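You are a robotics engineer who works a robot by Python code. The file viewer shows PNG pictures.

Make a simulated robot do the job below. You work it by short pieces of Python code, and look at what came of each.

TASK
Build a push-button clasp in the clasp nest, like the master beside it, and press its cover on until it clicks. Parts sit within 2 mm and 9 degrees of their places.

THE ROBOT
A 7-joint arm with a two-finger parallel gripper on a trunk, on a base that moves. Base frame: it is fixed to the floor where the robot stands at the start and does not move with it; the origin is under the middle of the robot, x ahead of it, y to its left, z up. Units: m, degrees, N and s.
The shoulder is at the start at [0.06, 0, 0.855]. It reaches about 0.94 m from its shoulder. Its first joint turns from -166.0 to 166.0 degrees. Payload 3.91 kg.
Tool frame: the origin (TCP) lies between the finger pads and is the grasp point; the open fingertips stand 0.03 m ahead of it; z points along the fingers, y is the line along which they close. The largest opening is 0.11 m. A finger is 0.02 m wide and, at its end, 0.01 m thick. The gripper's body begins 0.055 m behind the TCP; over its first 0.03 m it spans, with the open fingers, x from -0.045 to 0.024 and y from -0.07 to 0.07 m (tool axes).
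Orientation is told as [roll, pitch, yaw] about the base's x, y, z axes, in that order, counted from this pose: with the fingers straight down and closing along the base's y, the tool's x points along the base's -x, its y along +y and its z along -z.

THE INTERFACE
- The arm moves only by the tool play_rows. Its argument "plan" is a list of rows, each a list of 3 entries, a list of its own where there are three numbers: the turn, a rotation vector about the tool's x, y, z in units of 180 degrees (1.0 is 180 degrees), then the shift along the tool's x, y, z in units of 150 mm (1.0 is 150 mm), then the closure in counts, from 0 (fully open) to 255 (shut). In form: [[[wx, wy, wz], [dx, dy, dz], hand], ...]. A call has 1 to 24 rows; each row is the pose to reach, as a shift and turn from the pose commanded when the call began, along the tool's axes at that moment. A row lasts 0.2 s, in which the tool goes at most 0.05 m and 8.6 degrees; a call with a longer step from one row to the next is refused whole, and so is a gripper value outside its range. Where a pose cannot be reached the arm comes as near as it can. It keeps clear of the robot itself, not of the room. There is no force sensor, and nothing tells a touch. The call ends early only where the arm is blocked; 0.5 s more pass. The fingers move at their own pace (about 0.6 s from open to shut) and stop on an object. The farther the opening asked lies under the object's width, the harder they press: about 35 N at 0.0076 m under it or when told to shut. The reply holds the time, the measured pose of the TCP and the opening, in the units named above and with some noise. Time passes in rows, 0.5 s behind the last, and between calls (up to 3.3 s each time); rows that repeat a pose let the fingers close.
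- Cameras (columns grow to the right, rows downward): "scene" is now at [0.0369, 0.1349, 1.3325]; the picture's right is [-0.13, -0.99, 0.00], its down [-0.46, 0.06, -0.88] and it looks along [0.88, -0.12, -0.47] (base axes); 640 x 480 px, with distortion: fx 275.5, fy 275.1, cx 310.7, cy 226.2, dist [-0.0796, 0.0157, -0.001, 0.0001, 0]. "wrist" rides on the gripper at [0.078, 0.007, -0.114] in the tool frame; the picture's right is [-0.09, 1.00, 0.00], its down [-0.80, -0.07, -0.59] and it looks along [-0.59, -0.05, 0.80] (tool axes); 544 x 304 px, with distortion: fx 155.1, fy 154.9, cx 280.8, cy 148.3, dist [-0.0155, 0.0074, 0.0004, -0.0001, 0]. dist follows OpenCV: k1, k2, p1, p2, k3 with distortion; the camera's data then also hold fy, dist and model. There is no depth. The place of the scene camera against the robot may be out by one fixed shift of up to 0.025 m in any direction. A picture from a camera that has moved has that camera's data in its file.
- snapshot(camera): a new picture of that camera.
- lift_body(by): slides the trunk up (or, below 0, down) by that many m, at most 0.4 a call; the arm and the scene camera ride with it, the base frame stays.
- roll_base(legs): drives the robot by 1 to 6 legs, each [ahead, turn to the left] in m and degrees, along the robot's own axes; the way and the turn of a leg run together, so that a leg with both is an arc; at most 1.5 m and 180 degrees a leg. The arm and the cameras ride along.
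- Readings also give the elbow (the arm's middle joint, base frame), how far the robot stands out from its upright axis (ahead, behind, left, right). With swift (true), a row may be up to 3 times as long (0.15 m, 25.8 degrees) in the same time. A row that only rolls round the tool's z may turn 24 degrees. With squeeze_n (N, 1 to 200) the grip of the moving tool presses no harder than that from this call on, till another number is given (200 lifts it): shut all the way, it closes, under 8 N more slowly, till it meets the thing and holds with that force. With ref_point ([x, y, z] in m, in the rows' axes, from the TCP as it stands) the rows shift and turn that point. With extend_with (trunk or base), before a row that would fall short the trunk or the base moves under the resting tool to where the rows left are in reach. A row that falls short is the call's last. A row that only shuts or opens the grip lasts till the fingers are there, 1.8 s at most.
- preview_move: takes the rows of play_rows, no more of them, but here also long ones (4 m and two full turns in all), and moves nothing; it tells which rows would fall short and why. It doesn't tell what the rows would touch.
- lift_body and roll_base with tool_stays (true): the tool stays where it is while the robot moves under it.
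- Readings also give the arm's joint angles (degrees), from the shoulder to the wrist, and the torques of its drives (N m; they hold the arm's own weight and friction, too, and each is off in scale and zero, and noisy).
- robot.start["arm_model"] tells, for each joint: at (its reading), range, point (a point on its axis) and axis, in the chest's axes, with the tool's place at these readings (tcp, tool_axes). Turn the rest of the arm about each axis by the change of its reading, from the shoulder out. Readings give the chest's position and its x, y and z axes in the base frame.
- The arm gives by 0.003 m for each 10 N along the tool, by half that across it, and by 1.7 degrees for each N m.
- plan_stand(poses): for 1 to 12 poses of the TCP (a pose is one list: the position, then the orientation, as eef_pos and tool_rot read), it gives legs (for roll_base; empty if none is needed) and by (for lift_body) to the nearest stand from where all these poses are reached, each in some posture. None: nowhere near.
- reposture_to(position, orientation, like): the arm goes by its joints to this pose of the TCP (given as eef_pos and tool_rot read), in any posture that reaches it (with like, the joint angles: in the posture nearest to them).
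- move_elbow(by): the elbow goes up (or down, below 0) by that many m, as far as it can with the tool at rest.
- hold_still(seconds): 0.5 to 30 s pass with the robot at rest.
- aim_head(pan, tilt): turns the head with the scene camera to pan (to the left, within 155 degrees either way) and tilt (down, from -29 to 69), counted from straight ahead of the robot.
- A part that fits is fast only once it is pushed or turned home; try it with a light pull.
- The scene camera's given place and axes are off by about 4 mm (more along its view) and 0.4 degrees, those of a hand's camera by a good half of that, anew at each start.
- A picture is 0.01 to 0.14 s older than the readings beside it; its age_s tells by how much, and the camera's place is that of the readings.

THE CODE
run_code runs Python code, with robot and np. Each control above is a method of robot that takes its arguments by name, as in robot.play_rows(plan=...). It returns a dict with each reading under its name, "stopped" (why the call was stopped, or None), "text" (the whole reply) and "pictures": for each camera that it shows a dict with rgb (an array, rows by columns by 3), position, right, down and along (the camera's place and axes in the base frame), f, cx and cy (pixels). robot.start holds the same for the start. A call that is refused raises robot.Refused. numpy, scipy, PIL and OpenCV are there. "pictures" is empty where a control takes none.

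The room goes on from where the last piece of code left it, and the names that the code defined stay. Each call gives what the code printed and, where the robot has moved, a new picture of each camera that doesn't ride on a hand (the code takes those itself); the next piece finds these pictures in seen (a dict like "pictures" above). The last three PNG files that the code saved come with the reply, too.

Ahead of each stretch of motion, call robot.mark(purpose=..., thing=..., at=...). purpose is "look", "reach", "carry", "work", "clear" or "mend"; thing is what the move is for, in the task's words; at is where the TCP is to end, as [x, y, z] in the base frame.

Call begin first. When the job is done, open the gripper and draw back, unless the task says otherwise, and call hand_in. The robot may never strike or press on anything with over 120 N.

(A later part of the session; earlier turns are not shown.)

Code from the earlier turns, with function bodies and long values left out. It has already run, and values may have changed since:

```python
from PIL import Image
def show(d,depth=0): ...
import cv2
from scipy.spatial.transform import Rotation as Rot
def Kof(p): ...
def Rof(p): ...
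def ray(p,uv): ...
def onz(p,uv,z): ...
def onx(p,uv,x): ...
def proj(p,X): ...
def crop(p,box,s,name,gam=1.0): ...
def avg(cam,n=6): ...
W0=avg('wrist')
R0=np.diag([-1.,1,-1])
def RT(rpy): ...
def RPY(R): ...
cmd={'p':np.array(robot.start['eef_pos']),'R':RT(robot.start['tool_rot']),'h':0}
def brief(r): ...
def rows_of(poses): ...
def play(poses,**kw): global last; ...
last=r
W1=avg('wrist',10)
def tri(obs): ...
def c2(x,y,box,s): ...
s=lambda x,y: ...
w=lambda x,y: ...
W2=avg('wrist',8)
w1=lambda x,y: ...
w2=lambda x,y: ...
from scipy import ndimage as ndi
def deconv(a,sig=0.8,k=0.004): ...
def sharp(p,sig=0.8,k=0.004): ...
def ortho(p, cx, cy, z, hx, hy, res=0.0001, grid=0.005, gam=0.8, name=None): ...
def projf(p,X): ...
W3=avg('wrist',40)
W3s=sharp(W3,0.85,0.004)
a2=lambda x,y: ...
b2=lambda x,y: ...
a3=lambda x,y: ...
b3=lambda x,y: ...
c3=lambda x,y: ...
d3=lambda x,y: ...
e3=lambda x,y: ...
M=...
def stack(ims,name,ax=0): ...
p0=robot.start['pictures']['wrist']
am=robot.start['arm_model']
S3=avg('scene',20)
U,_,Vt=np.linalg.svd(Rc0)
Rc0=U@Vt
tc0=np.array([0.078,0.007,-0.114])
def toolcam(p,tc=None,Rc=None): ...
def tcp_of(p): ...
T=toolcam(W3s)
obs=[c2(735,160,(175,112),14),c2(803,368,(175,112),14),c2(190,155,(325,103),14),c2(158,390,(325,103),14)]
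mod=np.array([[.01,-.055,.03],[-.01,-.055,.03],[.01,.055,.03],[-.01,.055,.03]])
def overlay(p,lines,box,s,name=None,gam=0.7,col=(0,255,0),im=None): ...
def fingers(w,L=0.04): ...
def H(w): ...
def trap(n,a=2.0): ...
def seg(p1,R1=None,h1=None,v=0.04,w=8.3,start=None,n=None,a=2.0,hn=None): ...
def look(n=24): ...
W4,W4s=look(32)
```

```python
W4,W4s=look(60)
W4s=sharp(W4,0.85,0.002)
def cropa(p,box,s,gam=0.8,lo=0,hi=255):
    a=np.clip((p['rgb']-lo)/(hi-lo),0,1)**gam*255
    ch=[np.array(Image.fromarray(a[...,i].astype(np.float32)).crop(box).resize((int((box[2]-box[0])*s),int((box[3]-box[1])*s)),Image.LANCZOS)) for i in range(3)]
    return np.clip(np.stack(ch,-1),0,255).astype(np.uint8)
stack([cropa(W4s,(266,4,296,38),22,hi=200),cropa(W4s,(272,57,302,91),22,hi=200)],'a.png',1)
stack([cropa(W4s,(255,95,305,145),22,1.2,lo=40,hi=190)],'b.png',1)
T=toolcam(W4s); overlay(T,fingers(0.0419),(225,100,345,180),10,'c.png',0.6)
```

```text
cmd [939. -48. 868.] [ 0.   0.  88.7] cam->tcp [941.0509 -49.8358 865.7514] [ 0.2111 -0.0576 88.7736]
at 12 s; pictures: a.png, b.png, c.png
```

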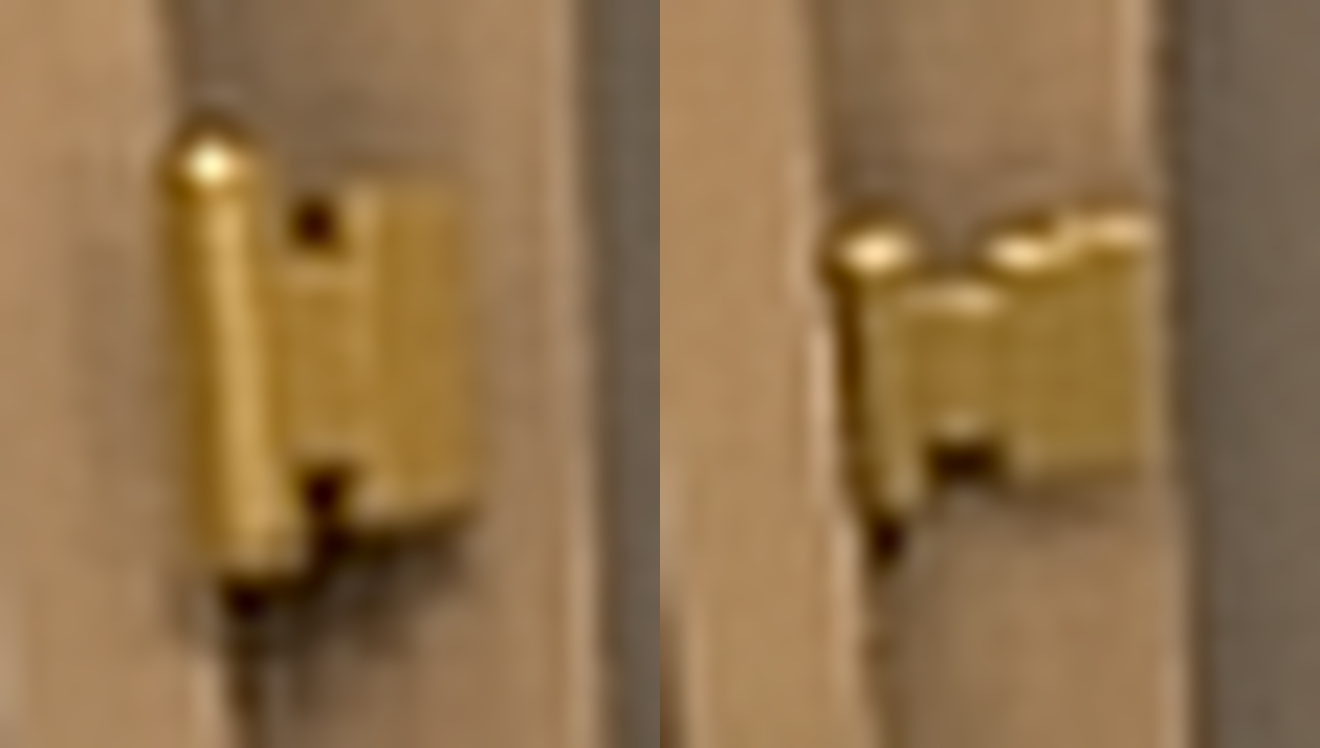

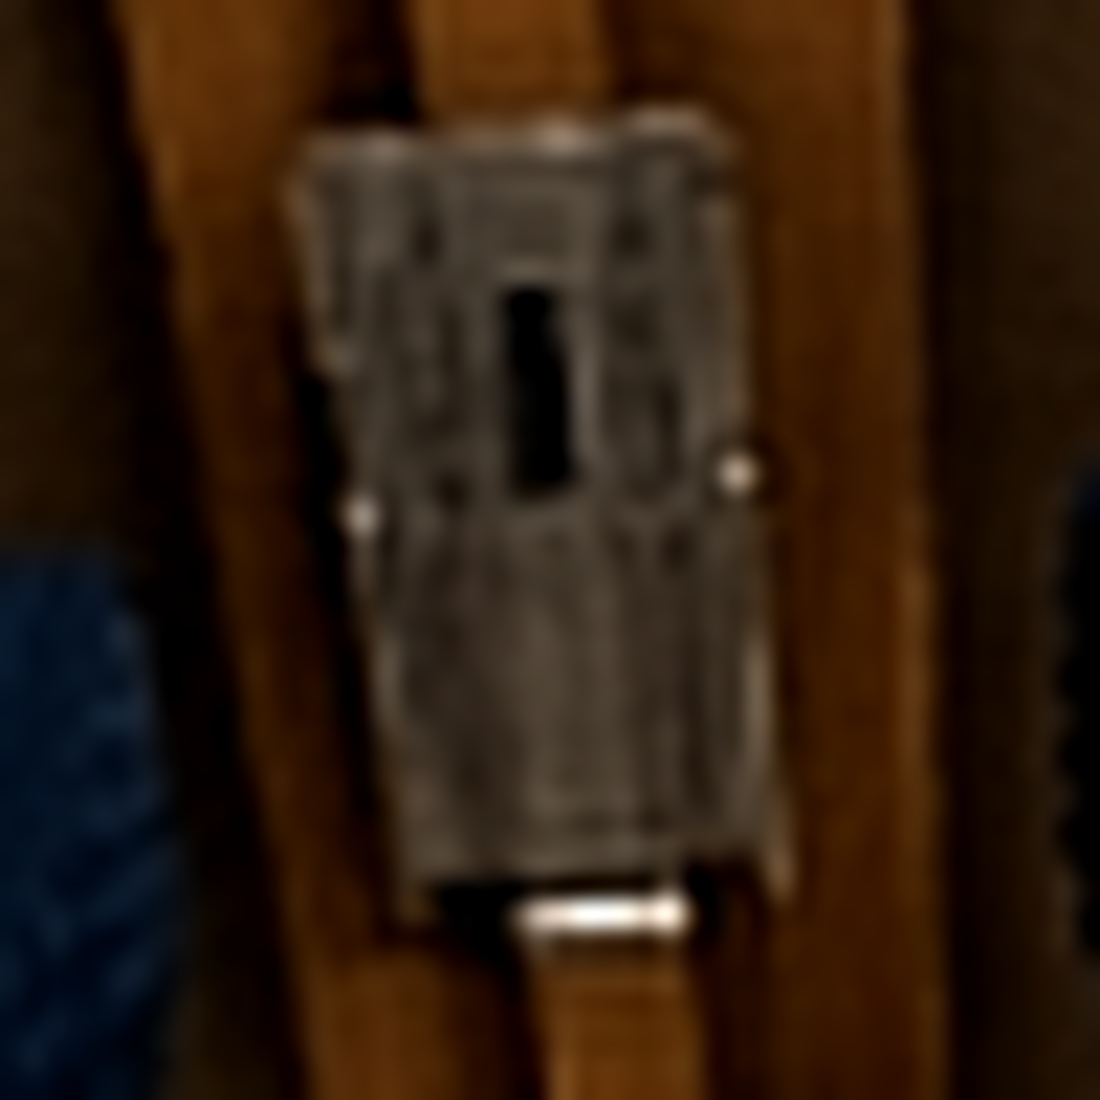

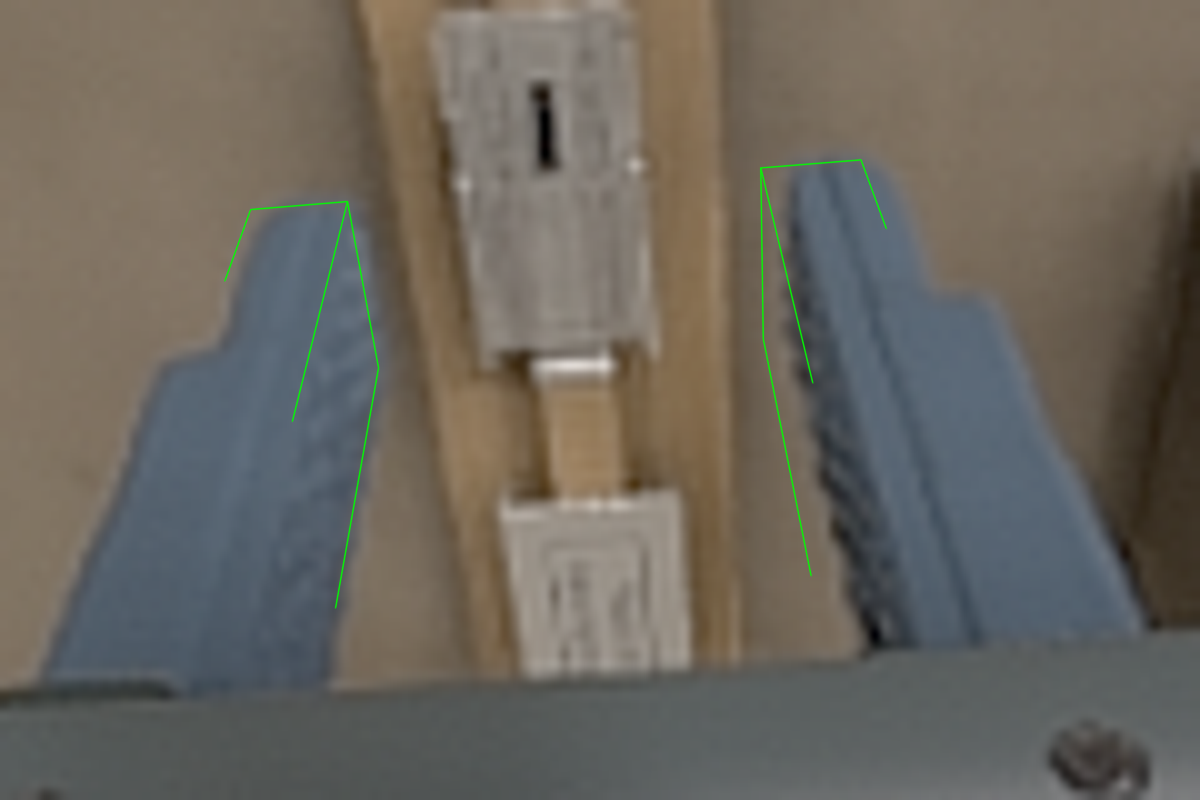

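```python
crop(W4s,(335,85,475,175),10,'a.png',0.75)
crop(W4s,(340,0,480,70),10,'b.png',0.75)
crop(W4s,(0,0,544,304),2.5,'c.png',0.75)
```

```text
at 12 s; pictures: a.png, b.png, c.png
```

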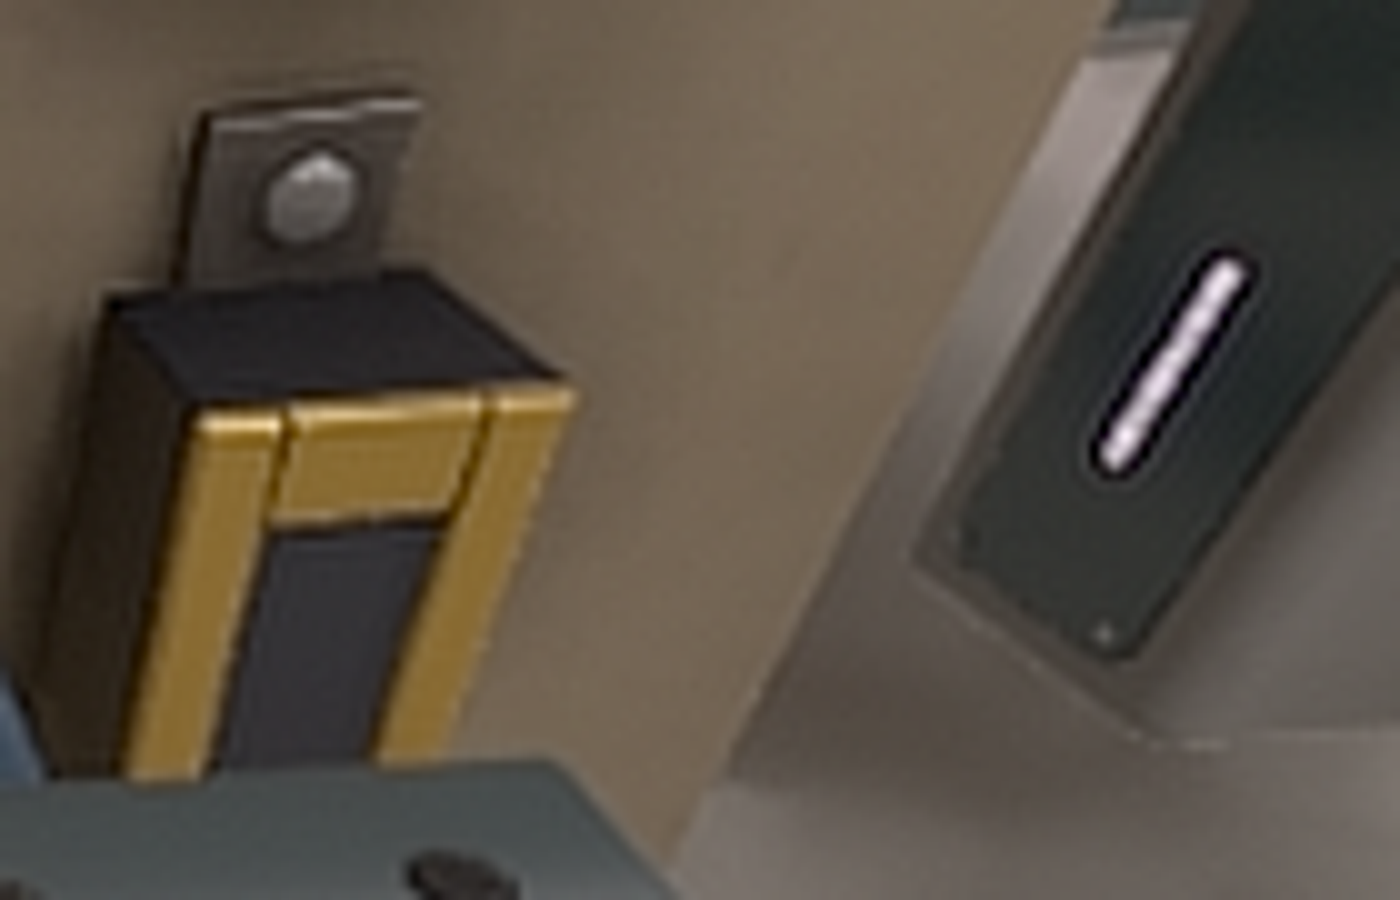

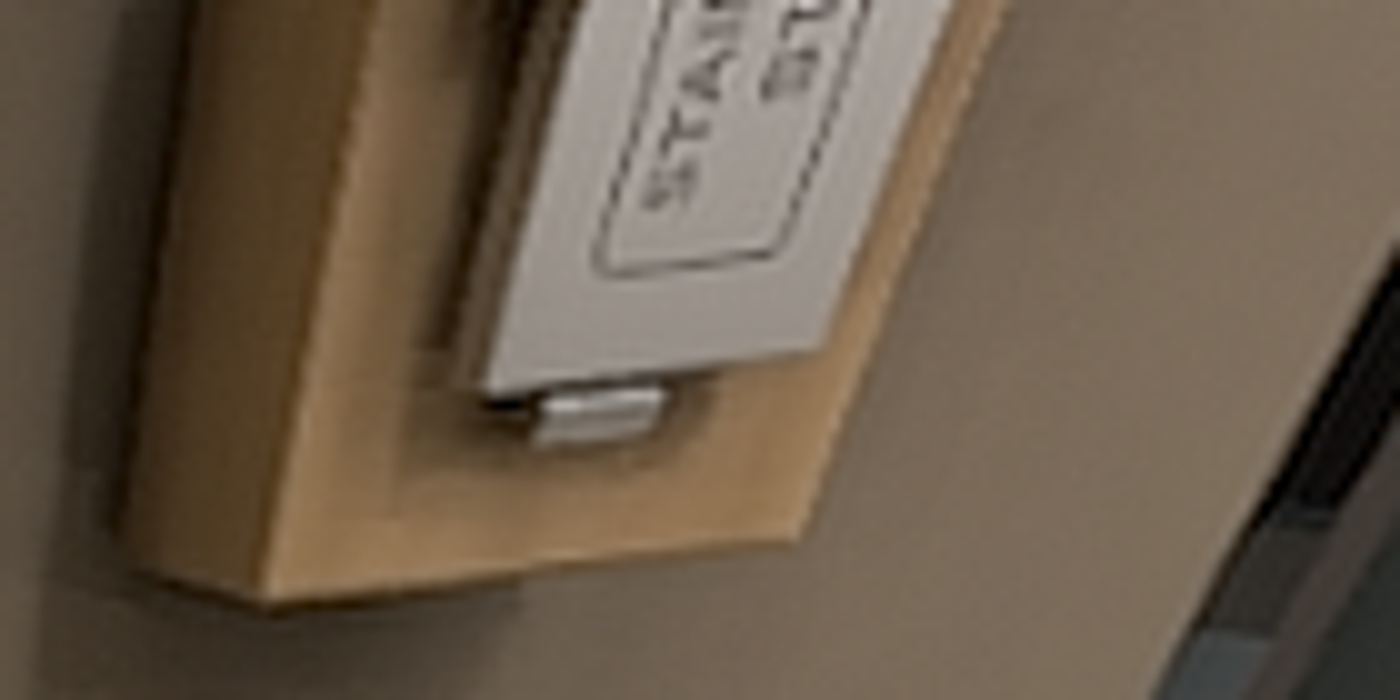

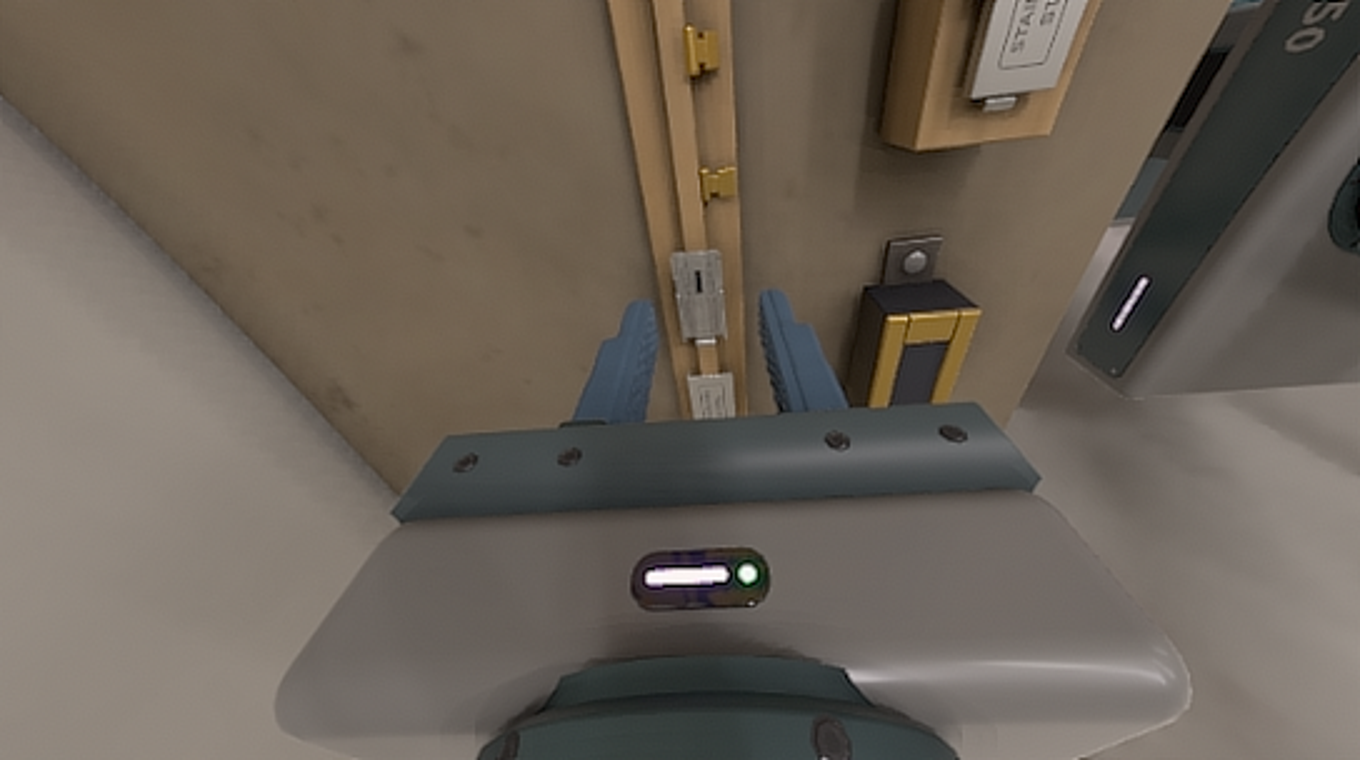

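```python
from scipy.optimize import least_squares
a4=lambda x,y:c2(x,y,(335,85),10); b4=lambda x,y:c2(x,y,(340,0),10); c4=lambda x,y:c2(x,y,(255,95),22); A4=lambda x,y:c2(x,y,(266,4),22); B4=lambda x,y:c2(x-660,y,(272,57),22)
views={'2':W2,'3':W3,'4':W4}
OB={k:{'2':a,'3':b} for k,(a,b) in M.items()}
def add(k,**kw):
    OB.setdefault(k,{}).update({a[1:]:b for a,b in kw.items()})
add('m2',v4=b4(822,349));add('m3',v4=b4(481,398));add('mb2',v4=b4(266,603));add('mb3',v4=b4(800,541),v2=b2(463,136))
add('nscrew',v4=a4(313,195));add('np1',v4=a4(268,530));add('np0',v4=a4(450,513),v2=b2(922,166));add('no1',v4=a4(195,422),v3=d3(268,330));add('no0',v4=a4(578,396),v2=b2(843,113))
add('spring',v4=c4(538,385));add('Ab',v4=A4(410,350));add('Ac',v4=A4(235,350));add('Bb',v4=B4(1080,350));add('Bc',v4=B4(880,370))
add('mf1',v4=b4(598,272),v3=c3(822,572));add('mf2',v4=b4(780,252),v3=c3(755,297))
add('tab',v4=c4(603,915),v3=b3(942,400))
f4=lambda x,y:c2(x,y,(225,100),10)
FO=[(obs[i],mod[i]*[1,0,1],np.sign(mod[i][1]),0.1097) for i in range(4)]+[(f4(357,200),np.array([.01,0,.03]),-1,.0419),(f4(383,365),np.array([-.01,0,.03]),-1,.0419),(f4(793,163),np.array([.01,0,.03]),1,.0419),(f4(791,330),np.array([-.01,0,.03]),1,.0419)]
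def mkcam(W,t,R,tc,Rc):
    q=dict(W); q['position']=t+R@tc; q['right'],q['down'],q['along']=(R@Rc).T; return q
def BA():
    keys=list(OB); vk=list(views)
    X0=np.array([tri([(views[v],uv) for v,uv in OB[k].items()])[0] for k in keys])*1000
    def unpack(x):
        tc=tc0+x[:3]/1000; Rc=Rot.from_rotvec(np.radians(x[3:6])).as_matrix()@Rc0
        cams={};tcps={}
        for i,v in enumerate(vk):
            t,R=tcp_of(views[v]); d=x[8+6*i:14+6*i]; t=t+d[:3]/1000; R=Rot.from_rotvec(np.radians(d[3:])).as_matrix()@R
            cams[v]=mkcam(views[v],t,R,tc,Rc); tcps[v]=(t,R)
        return tc,Rc,cams,tcps,x[8+6*len(vk):].reshape(-1,3)/1000
    def res(x):
        tc,Rc,cams,_,X=unpack(x); o=[x[:3]/2.0,x[3:6]/0.25,[x[6]/1.5,x[7]/0.7]]
        for i in range(len(vk)): d=x[8+6*i:14+6*i]; o+=[d[:3]/0.5,d[3:]/0.1]
        for k,P in zip(keys,X):
            for v,uv in OB[k].items(): o.append((projf(cams[v],P)[0]-uv)/0.35)
        T=toolcam(W3,tc,Rc)
        for uv,P,sg,w_ in FO: o.append((projf(T,P*[1+x[7]/10,1,1]+[0,sg*(w_/2+x[6]/1000),0])[0]-uv)/0.4)
        return np.concatenate(o)
    sol=least_squares(res,np.r_[np.zeros(8+6*len(vk)),X0.ravel()],loss='soft_l1')
    cov=np.linalg.inv(sol.jac.T@sol.jac); print('he',sol.x[:8],'\nsd',np.sqrt(np.diag(cov))[:8],'rms',np.sqrt(np.mean(sol.fun**2)))
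    print(sol.x[8:8+6*len(vk)].reshape(-1,6))
    tc,Rc,cams,tcps,X=unpack(sol.x); return tc,Rc,cams,tcps,dict(zip(keys,X))
tc1,Rc1,cams,tcps,PT=BA()
for k,v in PT.items(): print(k,np.round(v*1000,1),len(OB[k]))
```

```text
he [-0.7787 -1.5258 -0.1748  0.1099  0.1951 -0.0257  1.3515 -0.3968] 
sd [0.8084 0.675  0.9611 0.2068 0.2479 0.1731 0.308  0.21  ] rms 0.49278077884668103
[[-0.0931  0.0882 -0.4978  0.0407  0.0636  0.0458]
 [ 0.0949  0.251   0.1987 -0.0444 -0.0212 -0.0245]
 [-0.0017 -0.3974  0.1785 -0.0042 -0.005  -0.0069]]
m1 [ 830.5 -160.8  839.1] 2
m2 [ 830.7 -116.7  839. ] 3
m3 [ 855.2 -116.5  839.8] 3
m4 [ 854.6 -160.5  840.5] 2
mb1 [ 863.9 -174.7  832. ] 2
mb2 [ 864.9 -103.1  832.4] 3
nscrew [843.5 -52.5 806.5] 3
np1 [854.1 -24.4 832.4] 3
np2 [855.   18.2 830.3] 2
nn [849.1  17.3 831.6] 2
no [864.1  31.2 833.7] 2
rk1 [ 922.4 -169.7  804.2] 2
rscrew [929.4  61.5 805.8] 2
rk2 [925.8  71.3 802.5] 2
spring [943.8 -57.8 815.9] 3
Ab [ 930.  -137.9  810. ] 3
Ac [ 936.6 -138.3  816.2] 3
Bb [927.5 -96.  809.8] 3
Bc [936.7 -96.  807.8] 3
ridge [942.3  68.6 809. ] 2
mcap1 [ 828.1 -146.6  838. ] 2
mcap2 [ 857.4 -146.9  838. ] 2
mb3 [ 821.2 -102.8  831.2] 2
np0 [834.2 -25.  832.9] 2
no1 [863.8 -38.8 831.1] 2
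no0 [824.1 -38.7 832.4] 2
mf1 [ 849.2 -123.2  840. ] 2
mf2 [ 836.5 -122.9  839.6] 2
tab [943.9 -25.9 816.1] 2
at 12 s; pictures: none, as the robot has not moved
```

```python
def Rz(a): return Rot.from_euler('z',a,degrees=True).as_matrix()
def box(o,R,x0,x1,y0,y1,z0,z1,lab,r=0.3,use=True):
    return dict(c=o+R@np.array([x0+x1,y0+y1,z0+z1])/2,R=R,h=np.abs(np.array([x1-x0,y1-y0,z1-z0]))/2,lab=lab,r=r,use=use)
def cast(o,D,boxes):
    tb=np.full(len(D),1e9); ib=np.full(len(D),-1)
    for i,b in enumerate(boxes):
        ol=(o-b['c'])@b['R']; dl=D@b['R']; dl=np.where(np.abs(dl)<1e-9,1e-9,dl)
        t1=(-b['h']-ol)/dl;t2=(b['h']-ol)/dl; tn=np.minimum(t1,t2).max(1); tf=np.maximum(t1,t2).min(1)
        m=(tn<tf)&(tn>0)&(tn<tb); tb[m]=tn[m]; ib[m]=i
    return ib,tb
def camdirs(p,uv):
    n=cv2.undistortPoints(np.asarray(uv,float).reshape(-1,1,2),Kof(p),np.array(p['dist'],float))[:,0]
    d=np.c_[n,np.ones(len(n))]; return d/np.linalg.norm(d,axis=1)[:,None]
def mmcam(p):
    q=dict(p); q['position']=np.array(p['position'])*1000; return q
def edge_geom(b,ax,s1,s2):
    i,j=[k for k in range(3) if k!=ax]; r=min(b['r'],b['h'].min())
    P=b['c']+b['R'][:,i]*s1*(b['h'][i]-r)+b['R'][:,j]*s2*(b['h'][j]-r)
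    return P,b['R'][:,ax],b['R'][:,i]*s1+b['R'][:,j]*s2,r
def sil_edges(b,o):
    ol=(o-b['c'])@b['R']; out=[]
    for ax in range(3):
        i,j=[k for k in range(3) if k!=ax]
        for s1 in(-1,1):
            for s2 in(-1,1):
                if (s1*ol[i]>b['h'][i])!=(s2*ol[j]>b['h'][j]): out.append((ax,s1,s2))
    return out
def measure(cam,boxes,rng=1.5,step=1.5,clear=1.6,mincon=12):
    # cam in mm
    o=cam['position']; Rw=Rof(cam); img=cam['rgb']; labs=np.array([b['lab'] for b in boxes]+['none']); out=[]
    if '_spl' not in cam: cam['_spl']=[ndi.spline_filter(img[...,c]) for c in range(3)]
    for bi,b in enumerate(boxes):
        if not b['use']: continue
        for (ax,s1,s2) in sil_edges(b,o):
            P,e,outw,r=edge_geom(b,ax,s1,s2); L=b['h'][ax]-1.3
            if L<=0: continue
            if b['use']=='top' and (ax==2 or s2<0): continue
            ts=np.linspace(-L,L,max(2,int(2*L/step))); n=np.cross(e,P-o); n/=np.linalg.norm(n); n*=np.sign(n@outw)
            X=P+ts[:,None]*e+n*r
            if ((X-o)@cam['along']).min()<20: continue
            uv=projf(cam,X); tg=projf(cam,X+e*.1)-uv; tg/=np.linalg.norm(tg,axis=1)[:,None]; nn=np.c_[-tg[:,1],tg[:,0]]
            nn*=np.sign(((projf(cam,X+n*.1)-uv)*nn).sum(1))[:,None]
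            ok=(uv[:,0]>4)&(uv[:,0]<540)&(uv[:,1]>3)&(uv[:,1]<163-(uv[:,0]-330)*0.065-4)
            if not ok.any(): continue
            uv,nn=uv[ok],nn[ok]
            ids=[cast(o,camdirs(cam,uv+nn*k)@Rw.T,boxes)[0] for k in(-clear,-0.6,0.6,clear)]
            l=[labs[i] for i in ids]
            ok=(ids[1]==bi)&(l[0]==l[1])&(l[2]==l[3])&(l[1]!=l[2])&(l[2]!='occ')
            if not ok.any(): continue
            uv,nn=uv[ok],nn[ok]; ks=np.arange(-rng-1.5,rng+1.51,0.1)
            pts=uv[:,None]+nn[:,None]*ks[None,:,None]
            prof=np.stack([ndi.map_coordinates(c,[pts[...,1],pts[...,0]],prefilter=False,mode='nearest') for c in cam['_spl']],-1)
            c0=len(ks)//2; dc=prof[:,c0+15]-prof[:,c0-15]; con=np.linalg.norm(dc,axis=1)
            g=np.gradient((prof*dc[:,None]).sum(-1)/(con[:,None]+1e-6),axis=1); g=ndi.gaussian_filter1d(g,3,axis=1)
            im=g[:,15:-15].argmax(1); good=(im>0)&(im<len(ks)-31)&(con>mincon); off=ks[im+15]
            if good.sum()<1: continue
            m=(uv+nn*off[:,None])[good]
            out.append(dict(bi=bi,e=(ax,s1,s2),uv=m,d=camdirs(cam,m),off=off[good]))
    return out
def edge_res(cam,boxes,meas):
    o=cam['position'];Rw=Rof(cam);out=[]
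    for m in meas:
        P,e,outw,r=edge_geom(boxes[m['bi']],*m['e']); D=m['d']@Rw.T; n=np.cross(e,D); sn=np.linalg.norm(n,axis=1); n/=sn[:,None]; n*=np.sign(n@outw)[:,None]
        out.append(n@(o-P)-r)   # mm, + = measured edge is outside the model
    return out
def wire(boxes,o,allE=False):
    L=[]
    for b in boxes:
        if b['lab'] in('occ','table'): continue
        ol=(o-b['c'])@b['R']
        for ax in range(3):
            i,j=[k for k in range(3) if k!=ax]
            for s1 in(-1,1):
                for s2 in(-1,1):
                    if allE or (s1*ol[i]>b['h'][i]) or (s2*ol[j]>b['h'][j]):
                        P=b['c']+b['R'][:,i]*s1*b['h'][i]+b['R'][:,j]*s2*b['h'][j]; ts=np.linspace(-1,1,max(3,int(b['h'][ax]*5)))[:,None]*b['h'][ax]
                        X=P+ts*b['R'][:,ax]; D=X-o; dist=np.linalg.norm(D,axis=1); _,t=cast(o,D/dist[:,None],[q for q in boxes if q['lab']!='occ']); vis=t>dist-0.3
                        lab,n=ndi.label(vis)
                        for k in range(1,n+1):
                            if (lab==k).sum()>1: L.append(X[lab==k])
    return L
G=dict(zt=801,psi=-0.7,nx=844.2,ny=-3.2,nz=831,rim=1.5,ax=20,ay=35,px=10.3,py=21.3,nn=5,rb=0.5,
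       mx=843,my=-138.6,mz=832,mbx=21.5,mby=36,cx=843,cy=-138.6,cz=839.7,chx=12.1,chy=22,
       rx=943,ry=-49,rpsi=-0.7,rz=805,rhx=19,rhy=120,gx=0,gz=811,ghx=5,ghy=116,
       bx=943.7,by=-49.5,bpsi=-1.3,bhx=10,bhy=21,bf=1.5,bh=6,bw=1.5,kx=944.5,ky=22,kz=816,kpsi=-1)
def body_boxes(o,R,g,use=True):
    hx,hy=g['bhx'],g['bhy']; n0=g.get('bn',-8)-g.get('bnw',3.5); n1=g.get('bn',-8)+g.get('bnw',3.5)
    B=[box(o,R,-hx,hx,-hy,hy,0,g['bf'],'steel',0.3,use)]
    for s_ in(-1,1):
        B+=[box(o,R,s_*(hx-g['bw']),s_*hx,-hy,n0,0,g['bh'],'steel',0.3,use),box(o,R,s_*(hx-g['bw']),s_*hx,n1,hy,0,g['bh'],'steel',0.3,use)]
    B+=[box(o,R,-4.5,4.5,hy,hy+4.5,0,3.5,'steel',0.3,False),box(o,R,-1,1,n0-1,n1+1,0,4.5,'dark',0.3,False)]
    return B
def static_boxes(g):
    I=np.eye(3);R=Rz(g['psi']); B=[box(np.zeros(3),I,760,1200,-500,240,760,g['zt'],'table',0,False)]
    o=np.array([g['nx'],g['ny'],0]); z0,z1=g['nz'],g['nz']+g['rim']; ax,ay,px,py,nn,rb=[g[k] for k in('ax','ay','px','py','nn','rb')]
    B+=[box(o,R,-ax,ax,-ay,ay,g['zt'],z0,'nest',0.5,False),box(o,R,-10,10,-57,57,g['zt'],g['zt']+3,'occ',0,False)]
    B+=[box(o,R,px,ax,-ay,ay,z0,z1,'yel',rb),box(o,R,-ax,-px,-ay,ay,z0,z1,'yel',rb),box(o,R,-px,px,-ay,-py,z0,z1,'yel',rb),box(o,R,nn,px,py,ay,z0,z1,'yel',rb),box(o,R,-px,-nn,py,ay,z0,z1,'yel',rb)]
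    o=np.array([g['mx'],g['my'],0]); B+=[box(o,R,-g['mbx'],g['mbx'],-g['mby'],g['mby'],g['zt'],g['mz'],'wood',0.7,'top')]
    o=np.array([g['cx'],g['cy'],0]); B+=[box(o,R,-g['chx'],g['chx'],-g['chy'],g['chy'],g['cz']-0.6,g['cz'],'steel',0.25),box(o,R,-17,17,-15,-1,g['mz'],g['cz']-1,'occ',0,False),box(o,R,-6,6,0,27,g['mz'],g['cz']-2,'occ',0,False)]
    o=np.array([g['rx'],g['ry'],0]);R=Rz(g['rpsi']); B+=[box(o,R,-g['rhx'],g['rhx'],-g['rhy'],g['rhy'],g['zt'],g['rz'],'wood',0.5,'top'),box(o,R,g['gx']-g['ghx'],g['gx']+g['ghx'],-g['ghy'],g['ghy'],g['rz'],g['gz'],'ridge',0.5,'top')]
    return B
def cover_boxes(o,R,g): return [box(o,R,-g['chx'],g['chx'],-g['chy'],g['chy'],-0.6,0,'steel',0.25),box(o,R,-g['chx']+.1,g['chx']-.1,-g['chy']+.1,g['chy']-.1,-4,-0.6,'skirt',0.25,False)]
def hand_occ(t,R,w):
    B=[]
    for s_ in(-1,1): B+=[box(t,R,-11.5,11.5,s_*(w/2-0.5),s_*(w/2+13),10,31.5,'occ',0,False),box(t,R,-11.5,11.5,s_*(w/2-0.5),s_*(w/2+21),-60,18,'occ',0,False)]
    return B
def parts0(g):
    I=np.eye(3);z=np.zeros(3)
    return body_boxes(np.array([g['bx'],g['by'],g['gz']]),Rz(g['bpsi']),g)+cover_boxes(np.array([g['kx'],g['ky'],g['kz']]),Rz(g['kpsi']),g)+[box(z,I,922,940,-146,-130,805,818,'occ',0,False),box(z,I,921,940,-104,-88,805,812,'occ',0,False)]
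VW={k:dict(W=W,parts=parts0,d=np.zeros(6)) for k,W in views.items()}
HE=np.r_[(tc1-tc0)*1000,np.degrees(Rot.from_matrix(Rc1@Rc0.T).as_rotvec())]
def he(HE): return tc0*1000+HE[:3],Rot.from_rotvec(np.radians(HE[3:])).as_matrix()@Rc0
def vpose(V,d=None):
    d=V['d'] if d is None else d
    if 't0' not in V: t,R=tcp_of(V['W']); U,_,Vt=np.linalg.svd(R); V['t0']=t*1000;V['R0']=U@Vt
    return V['t0']+d[:3],Rot.from_rotvec(np.radians(d[3:])).as_matrix()@V['R0']
def vcam(V,d=None,HE_=None,W=None):
    t,R=vpose(V,d); return mkcam(V['W'] if W is None else W,t,R,*he(HE if HE_ is None else HE_))
def vboxes(V,g,d=None):
    t,R=vpose(V,d); g=dict(g,_t=t,_R=R); return static_boxes(g)+V['parts'](g)+hand_occ(t,R,V['W']['r']['gripper_width']*1000)
def vshow(k,bx,s,name=None,gam=0.75,pts=False):
    V=VW[k]; c=vcam(V,W=sharp(V['W'])); im=overlay(c,wire(vboxes(V,G),c['position']),bx,s,None,gam)
    if pts:
        for m in V.get('meas',[]):
            for uv in (m['uv']+.5-bx[:2])*s-.5: cv2.circle(im,(int(round(uv[0])),int(round(uv[1]))),1,(255,0,0),-1)
    if name: Image.fromarray(im).save(name)
    return im
vshow('3',(160,0,440,150),5,'a.png');vshow('4',(230,0,450,175),6,'b.png');vshow('2',(230,70,420,170),7,'c.png')
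```

```text
at 12 s; pictures: a.png, b.png, c.png
```

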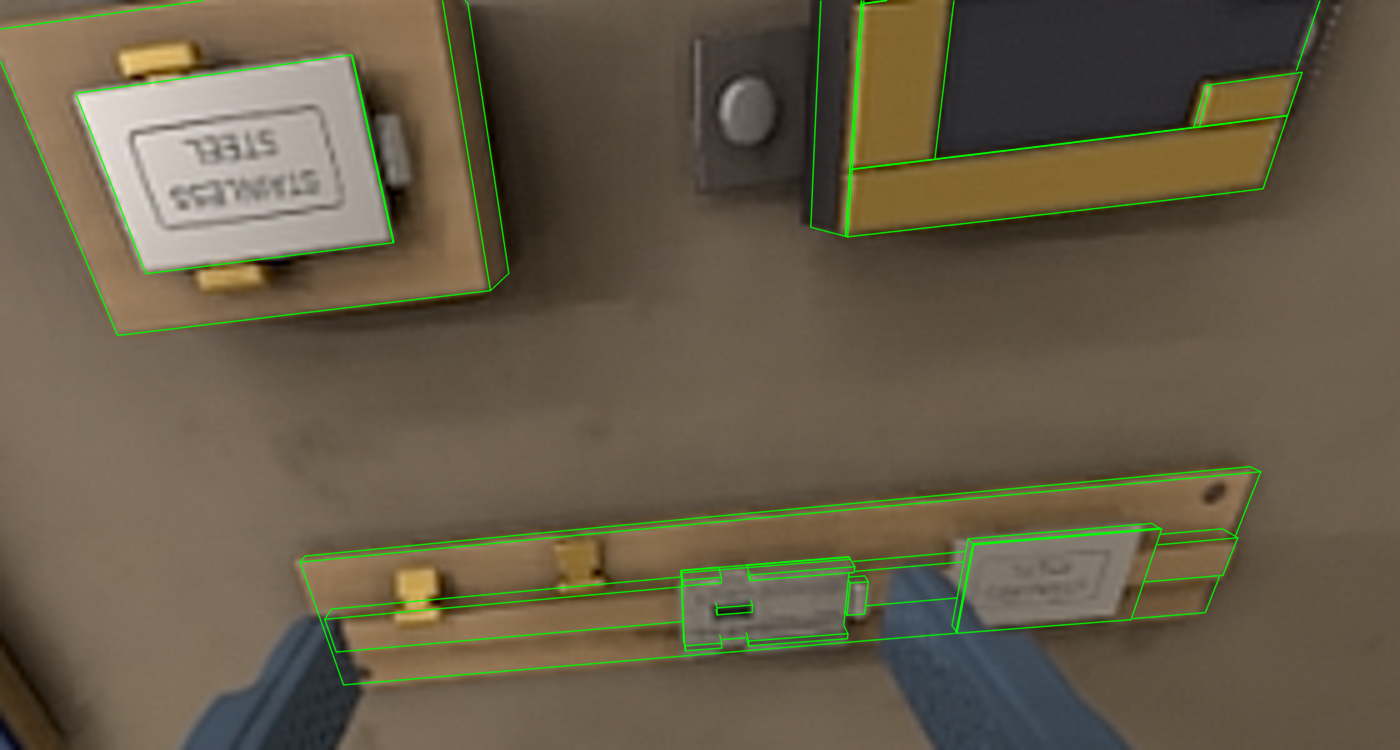

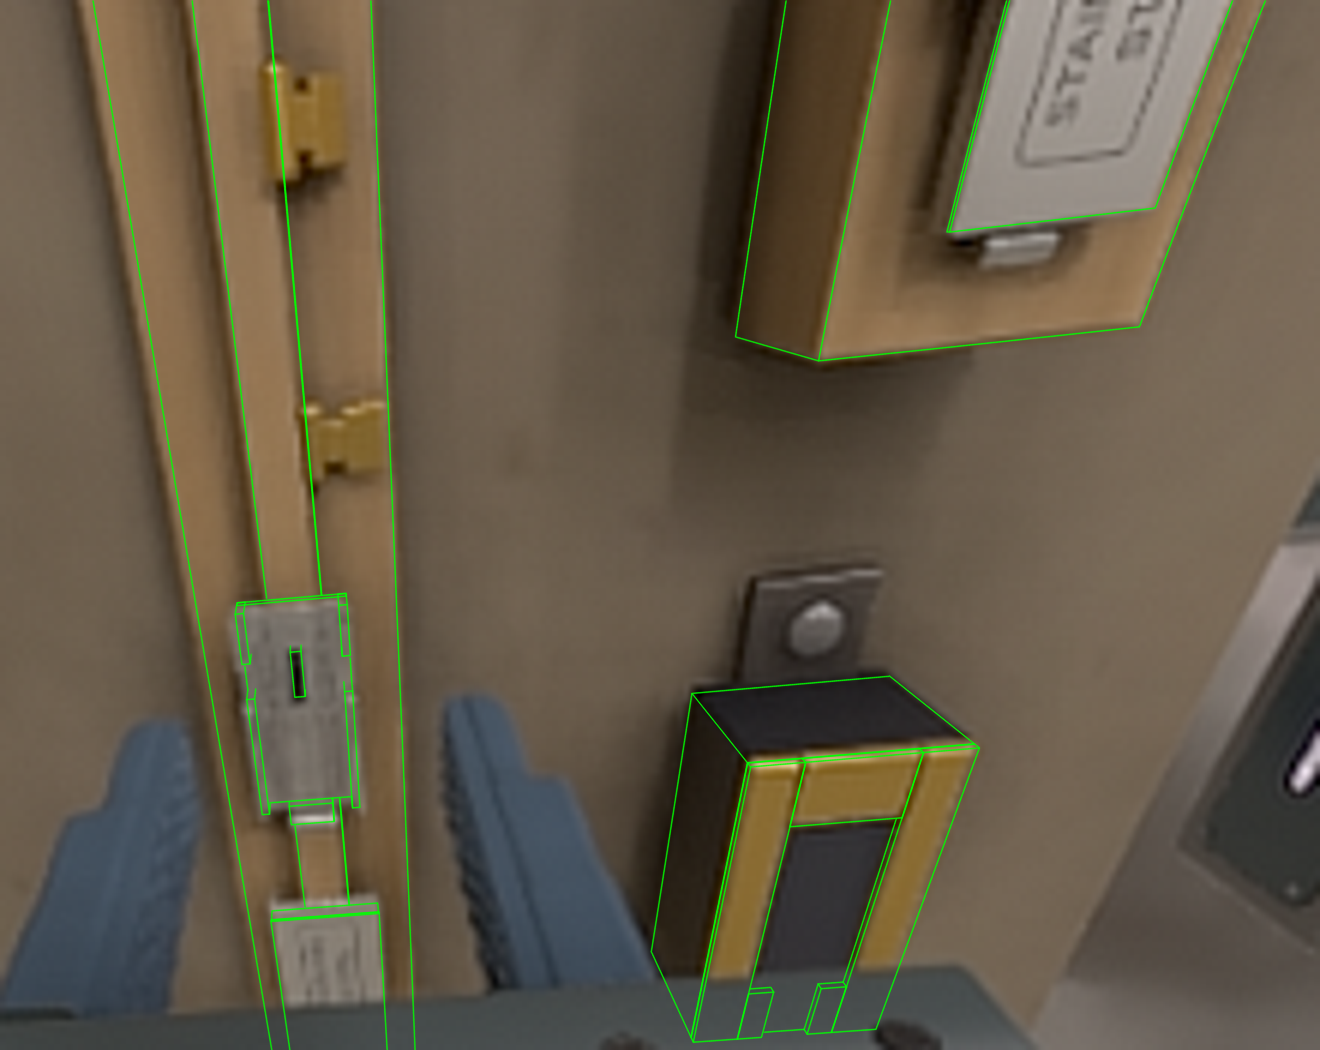

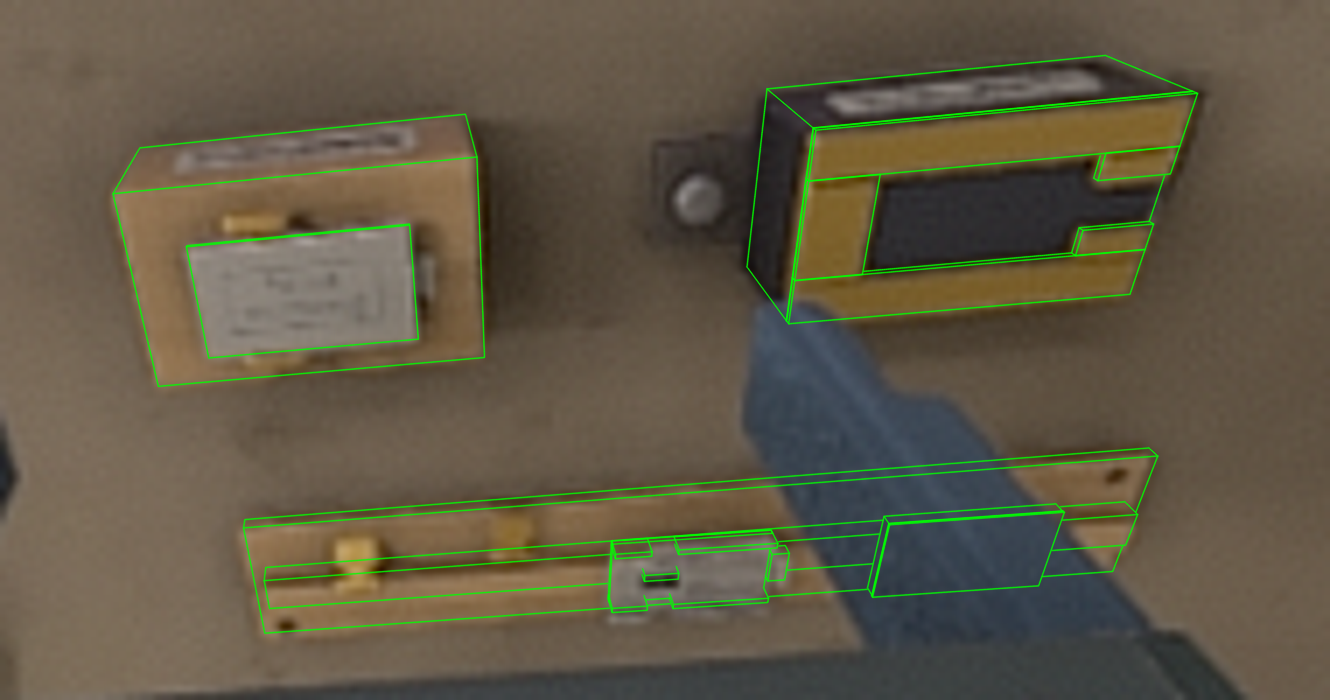

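```python
G.update(ky=17.6,kz=816.5,kx=944.8,gx=0.8,rx=943.6,bh=7,bx=944,gz=811)
PRI={'rb':(0.5,0.2),'rim':(1.8,0.7),'gx':(0,0.3),'bw':(1.5,.1),'bf':(1.5,.5),'zt':(801,.1)}
FIX=set()
def fit(vks,free,fitHE=False,iters=3,rng=1.5,sig=0.35,psd=(0.5,0.1),verbose=True):
    global HE
    for it in range(iters):
        for k in vks:
            V=VW[k]; c=vcam(V); 
            if '_spl' in V: c['_spl']=V['_spl']
            V['meas']=measure(c,vboxes(V,G),rng); V['_spl']=c['_spl']
        g0=dict(G); x0=np.r_[[G[k] for k in free],np.concatenate([VW[k]['d'] for k in vks]),HE if fitHE else []]; nf=len(free)
        def res(x):
            g=dict(G); g.update(zip(free,x[:nf])); h=x[-6:] if fitHE else HE; o=[]
            for i,k in enumerate(vks):
                V=VW[k]; d=x[nf+6*i:nf+6*i+6]; o+=[d[:3]/psd[0],d[3:]/psd[1]]
                for rr in edge_res(vcam(V,d,h),vboxes(V,g,d),V['meas']):
                    u=rr/sig; u=np.sign(u)*np.sqrt(2*(np.sqrt(1+u*u)-1)); o.append(u*np.sqrt(min(1,3/len(rr))))
            o.append([(g[k]-PRI[k][0])/PRI[k][1] if k in PRI else (g[k]-g0[k])/3 for k in free])
            if fitHE:
                o+=[h[:3]/2,h[3:]/0.25]; tc,Rc=he(h); T=toolcam(W3,tc/1000,Rc)
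                for uv,P,sg,w_ in FO: o.append((projf(T,P*[0.96,1,1]+[0,sg*(w_/2+0.0013),0])[0]-uv)/0.4)
            return np.concatenate(o)
        sol=least_squares(res,x0,x_scale=1.0,diff_step=None,max_nfev=12); x=sol.x
        G.update(zip(free,map(float,x[:nf])))
        for i,k in enumerate(vks): VW[k]['d']=x[nf+6*i:nf+6*i+6]
        if fitHE: HE=x[-6:]
    sd=np.sqrt(np.diag(np.linalg.inv(sol.jac.T@sol.jac)))
    if verbose:
        print(', '.join('%s=%.2f(%.2f)'%(k,G[k],e) for k,e in zip(free,sd)))
        for k in vks:
            V=VW[k]; t,R=vpose(V); rr=np.concatenate(edge_res(vcam(V),vboxes(V,G),V['meas'])); print(k,'d',np.round(V['d'],2),'tcp',np.round(t,2),np.round(RPY(R),2),'n',len(rr),'med|r| %.2f'%np.median(np.abs(rr)))
        if fitHE: print('HE',HE,sd[-6:])
STAT=['psi','nx','ny','nz','rim','ax','ay','px','py','nn','mx','my','mz','mbx','mby','cx','cy','cz','chx','chy','rx','ry','rpsi','rz','rhx','rhy','gx','gz','ghx','ghy']
import time;t_=time.time()
fit(['2','3','4'],STAT+['bx','by','bpsi','bhx','bhy','bh','kx','ky','kz','kpsi'],True)
print(time.time()-t_)
vshow('3',(160,0,440,150),5,'a.png',pts=True);vshow('4',(230,0,450,175),6,'b.png',pts=True)
stack([vshow('3',(285,100,345,145),12),vshow('4',(250,97,310,147),12)],'c.png')
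```

```text
psi=-0.65(0.22), nx=844.65(0.41), ny=-4.26(0.49), nz=832.15(0.72), rim=1.52(0.41), ax=19.44(0.15), ay=35.21(0.20), px=10.70(0.14), py=21.11(0.18), nn=4.78(0.15), mx=843.16(0.42), my=-138.64(0.41), mz=832.23(0.78), mbx=21.70(0.21), mby=35.85(0.21), cx=843.15(0.40), cy=-138.56(0.40), cz=840.16(0.68), chx=11.98(0.10), chy=21.95(0.14), rx=943.32(0.45), ry=-50.24(0.51), rpsi=-0.63(0.19), rz=806.05(0.95), rhx=19.78(0.20), rhy=119.54(0.55), gx=0.00(0.30), gz=814.47(0.81), ghx=4.47(0.39), ghy=115.57(0.60), bx=943.78(0.46), by=-50.04(0.42), bpsi=-1.27(0.54), bhx=10.35(0.14), bhy=21.21(0.13), bh=0.91(3.00), kx=944.12(0.53), ky=18.33(0.87), kz=815.72(1.16), kpsi=-0.48(0.91)
2 d [-0.13  0.07 -0.55 -0.01 -0.    0.07] tcp [ 833.95 -124.3   932.  ] [-0.38 -0.16 -1.42] n 506 med|r| 0.16
3 d [ 0.19  0.11  0.47 -0.01 -0.01  0.02] tcp [928.   -86.62 881.84] [-0.28 -0.12 -1.44] n 517 med|r| 0.12
4 d [-0.06 -0.19  0.05 -0.01  0.04 -0.08] tcp [940.99 -50.03 865.8 ] [ 0.26 -0.04 88.69] n 553 med|r| 0.12
HE [-0.3789 -2.0543  0.3411 -0.073  -0.0163 -0.0346] [0.4714 0.4503 0.4884 0.127  0.1573 0.1459]
37.132418632507324
at 12 s; pictures: a.png, b.png, c.png
```

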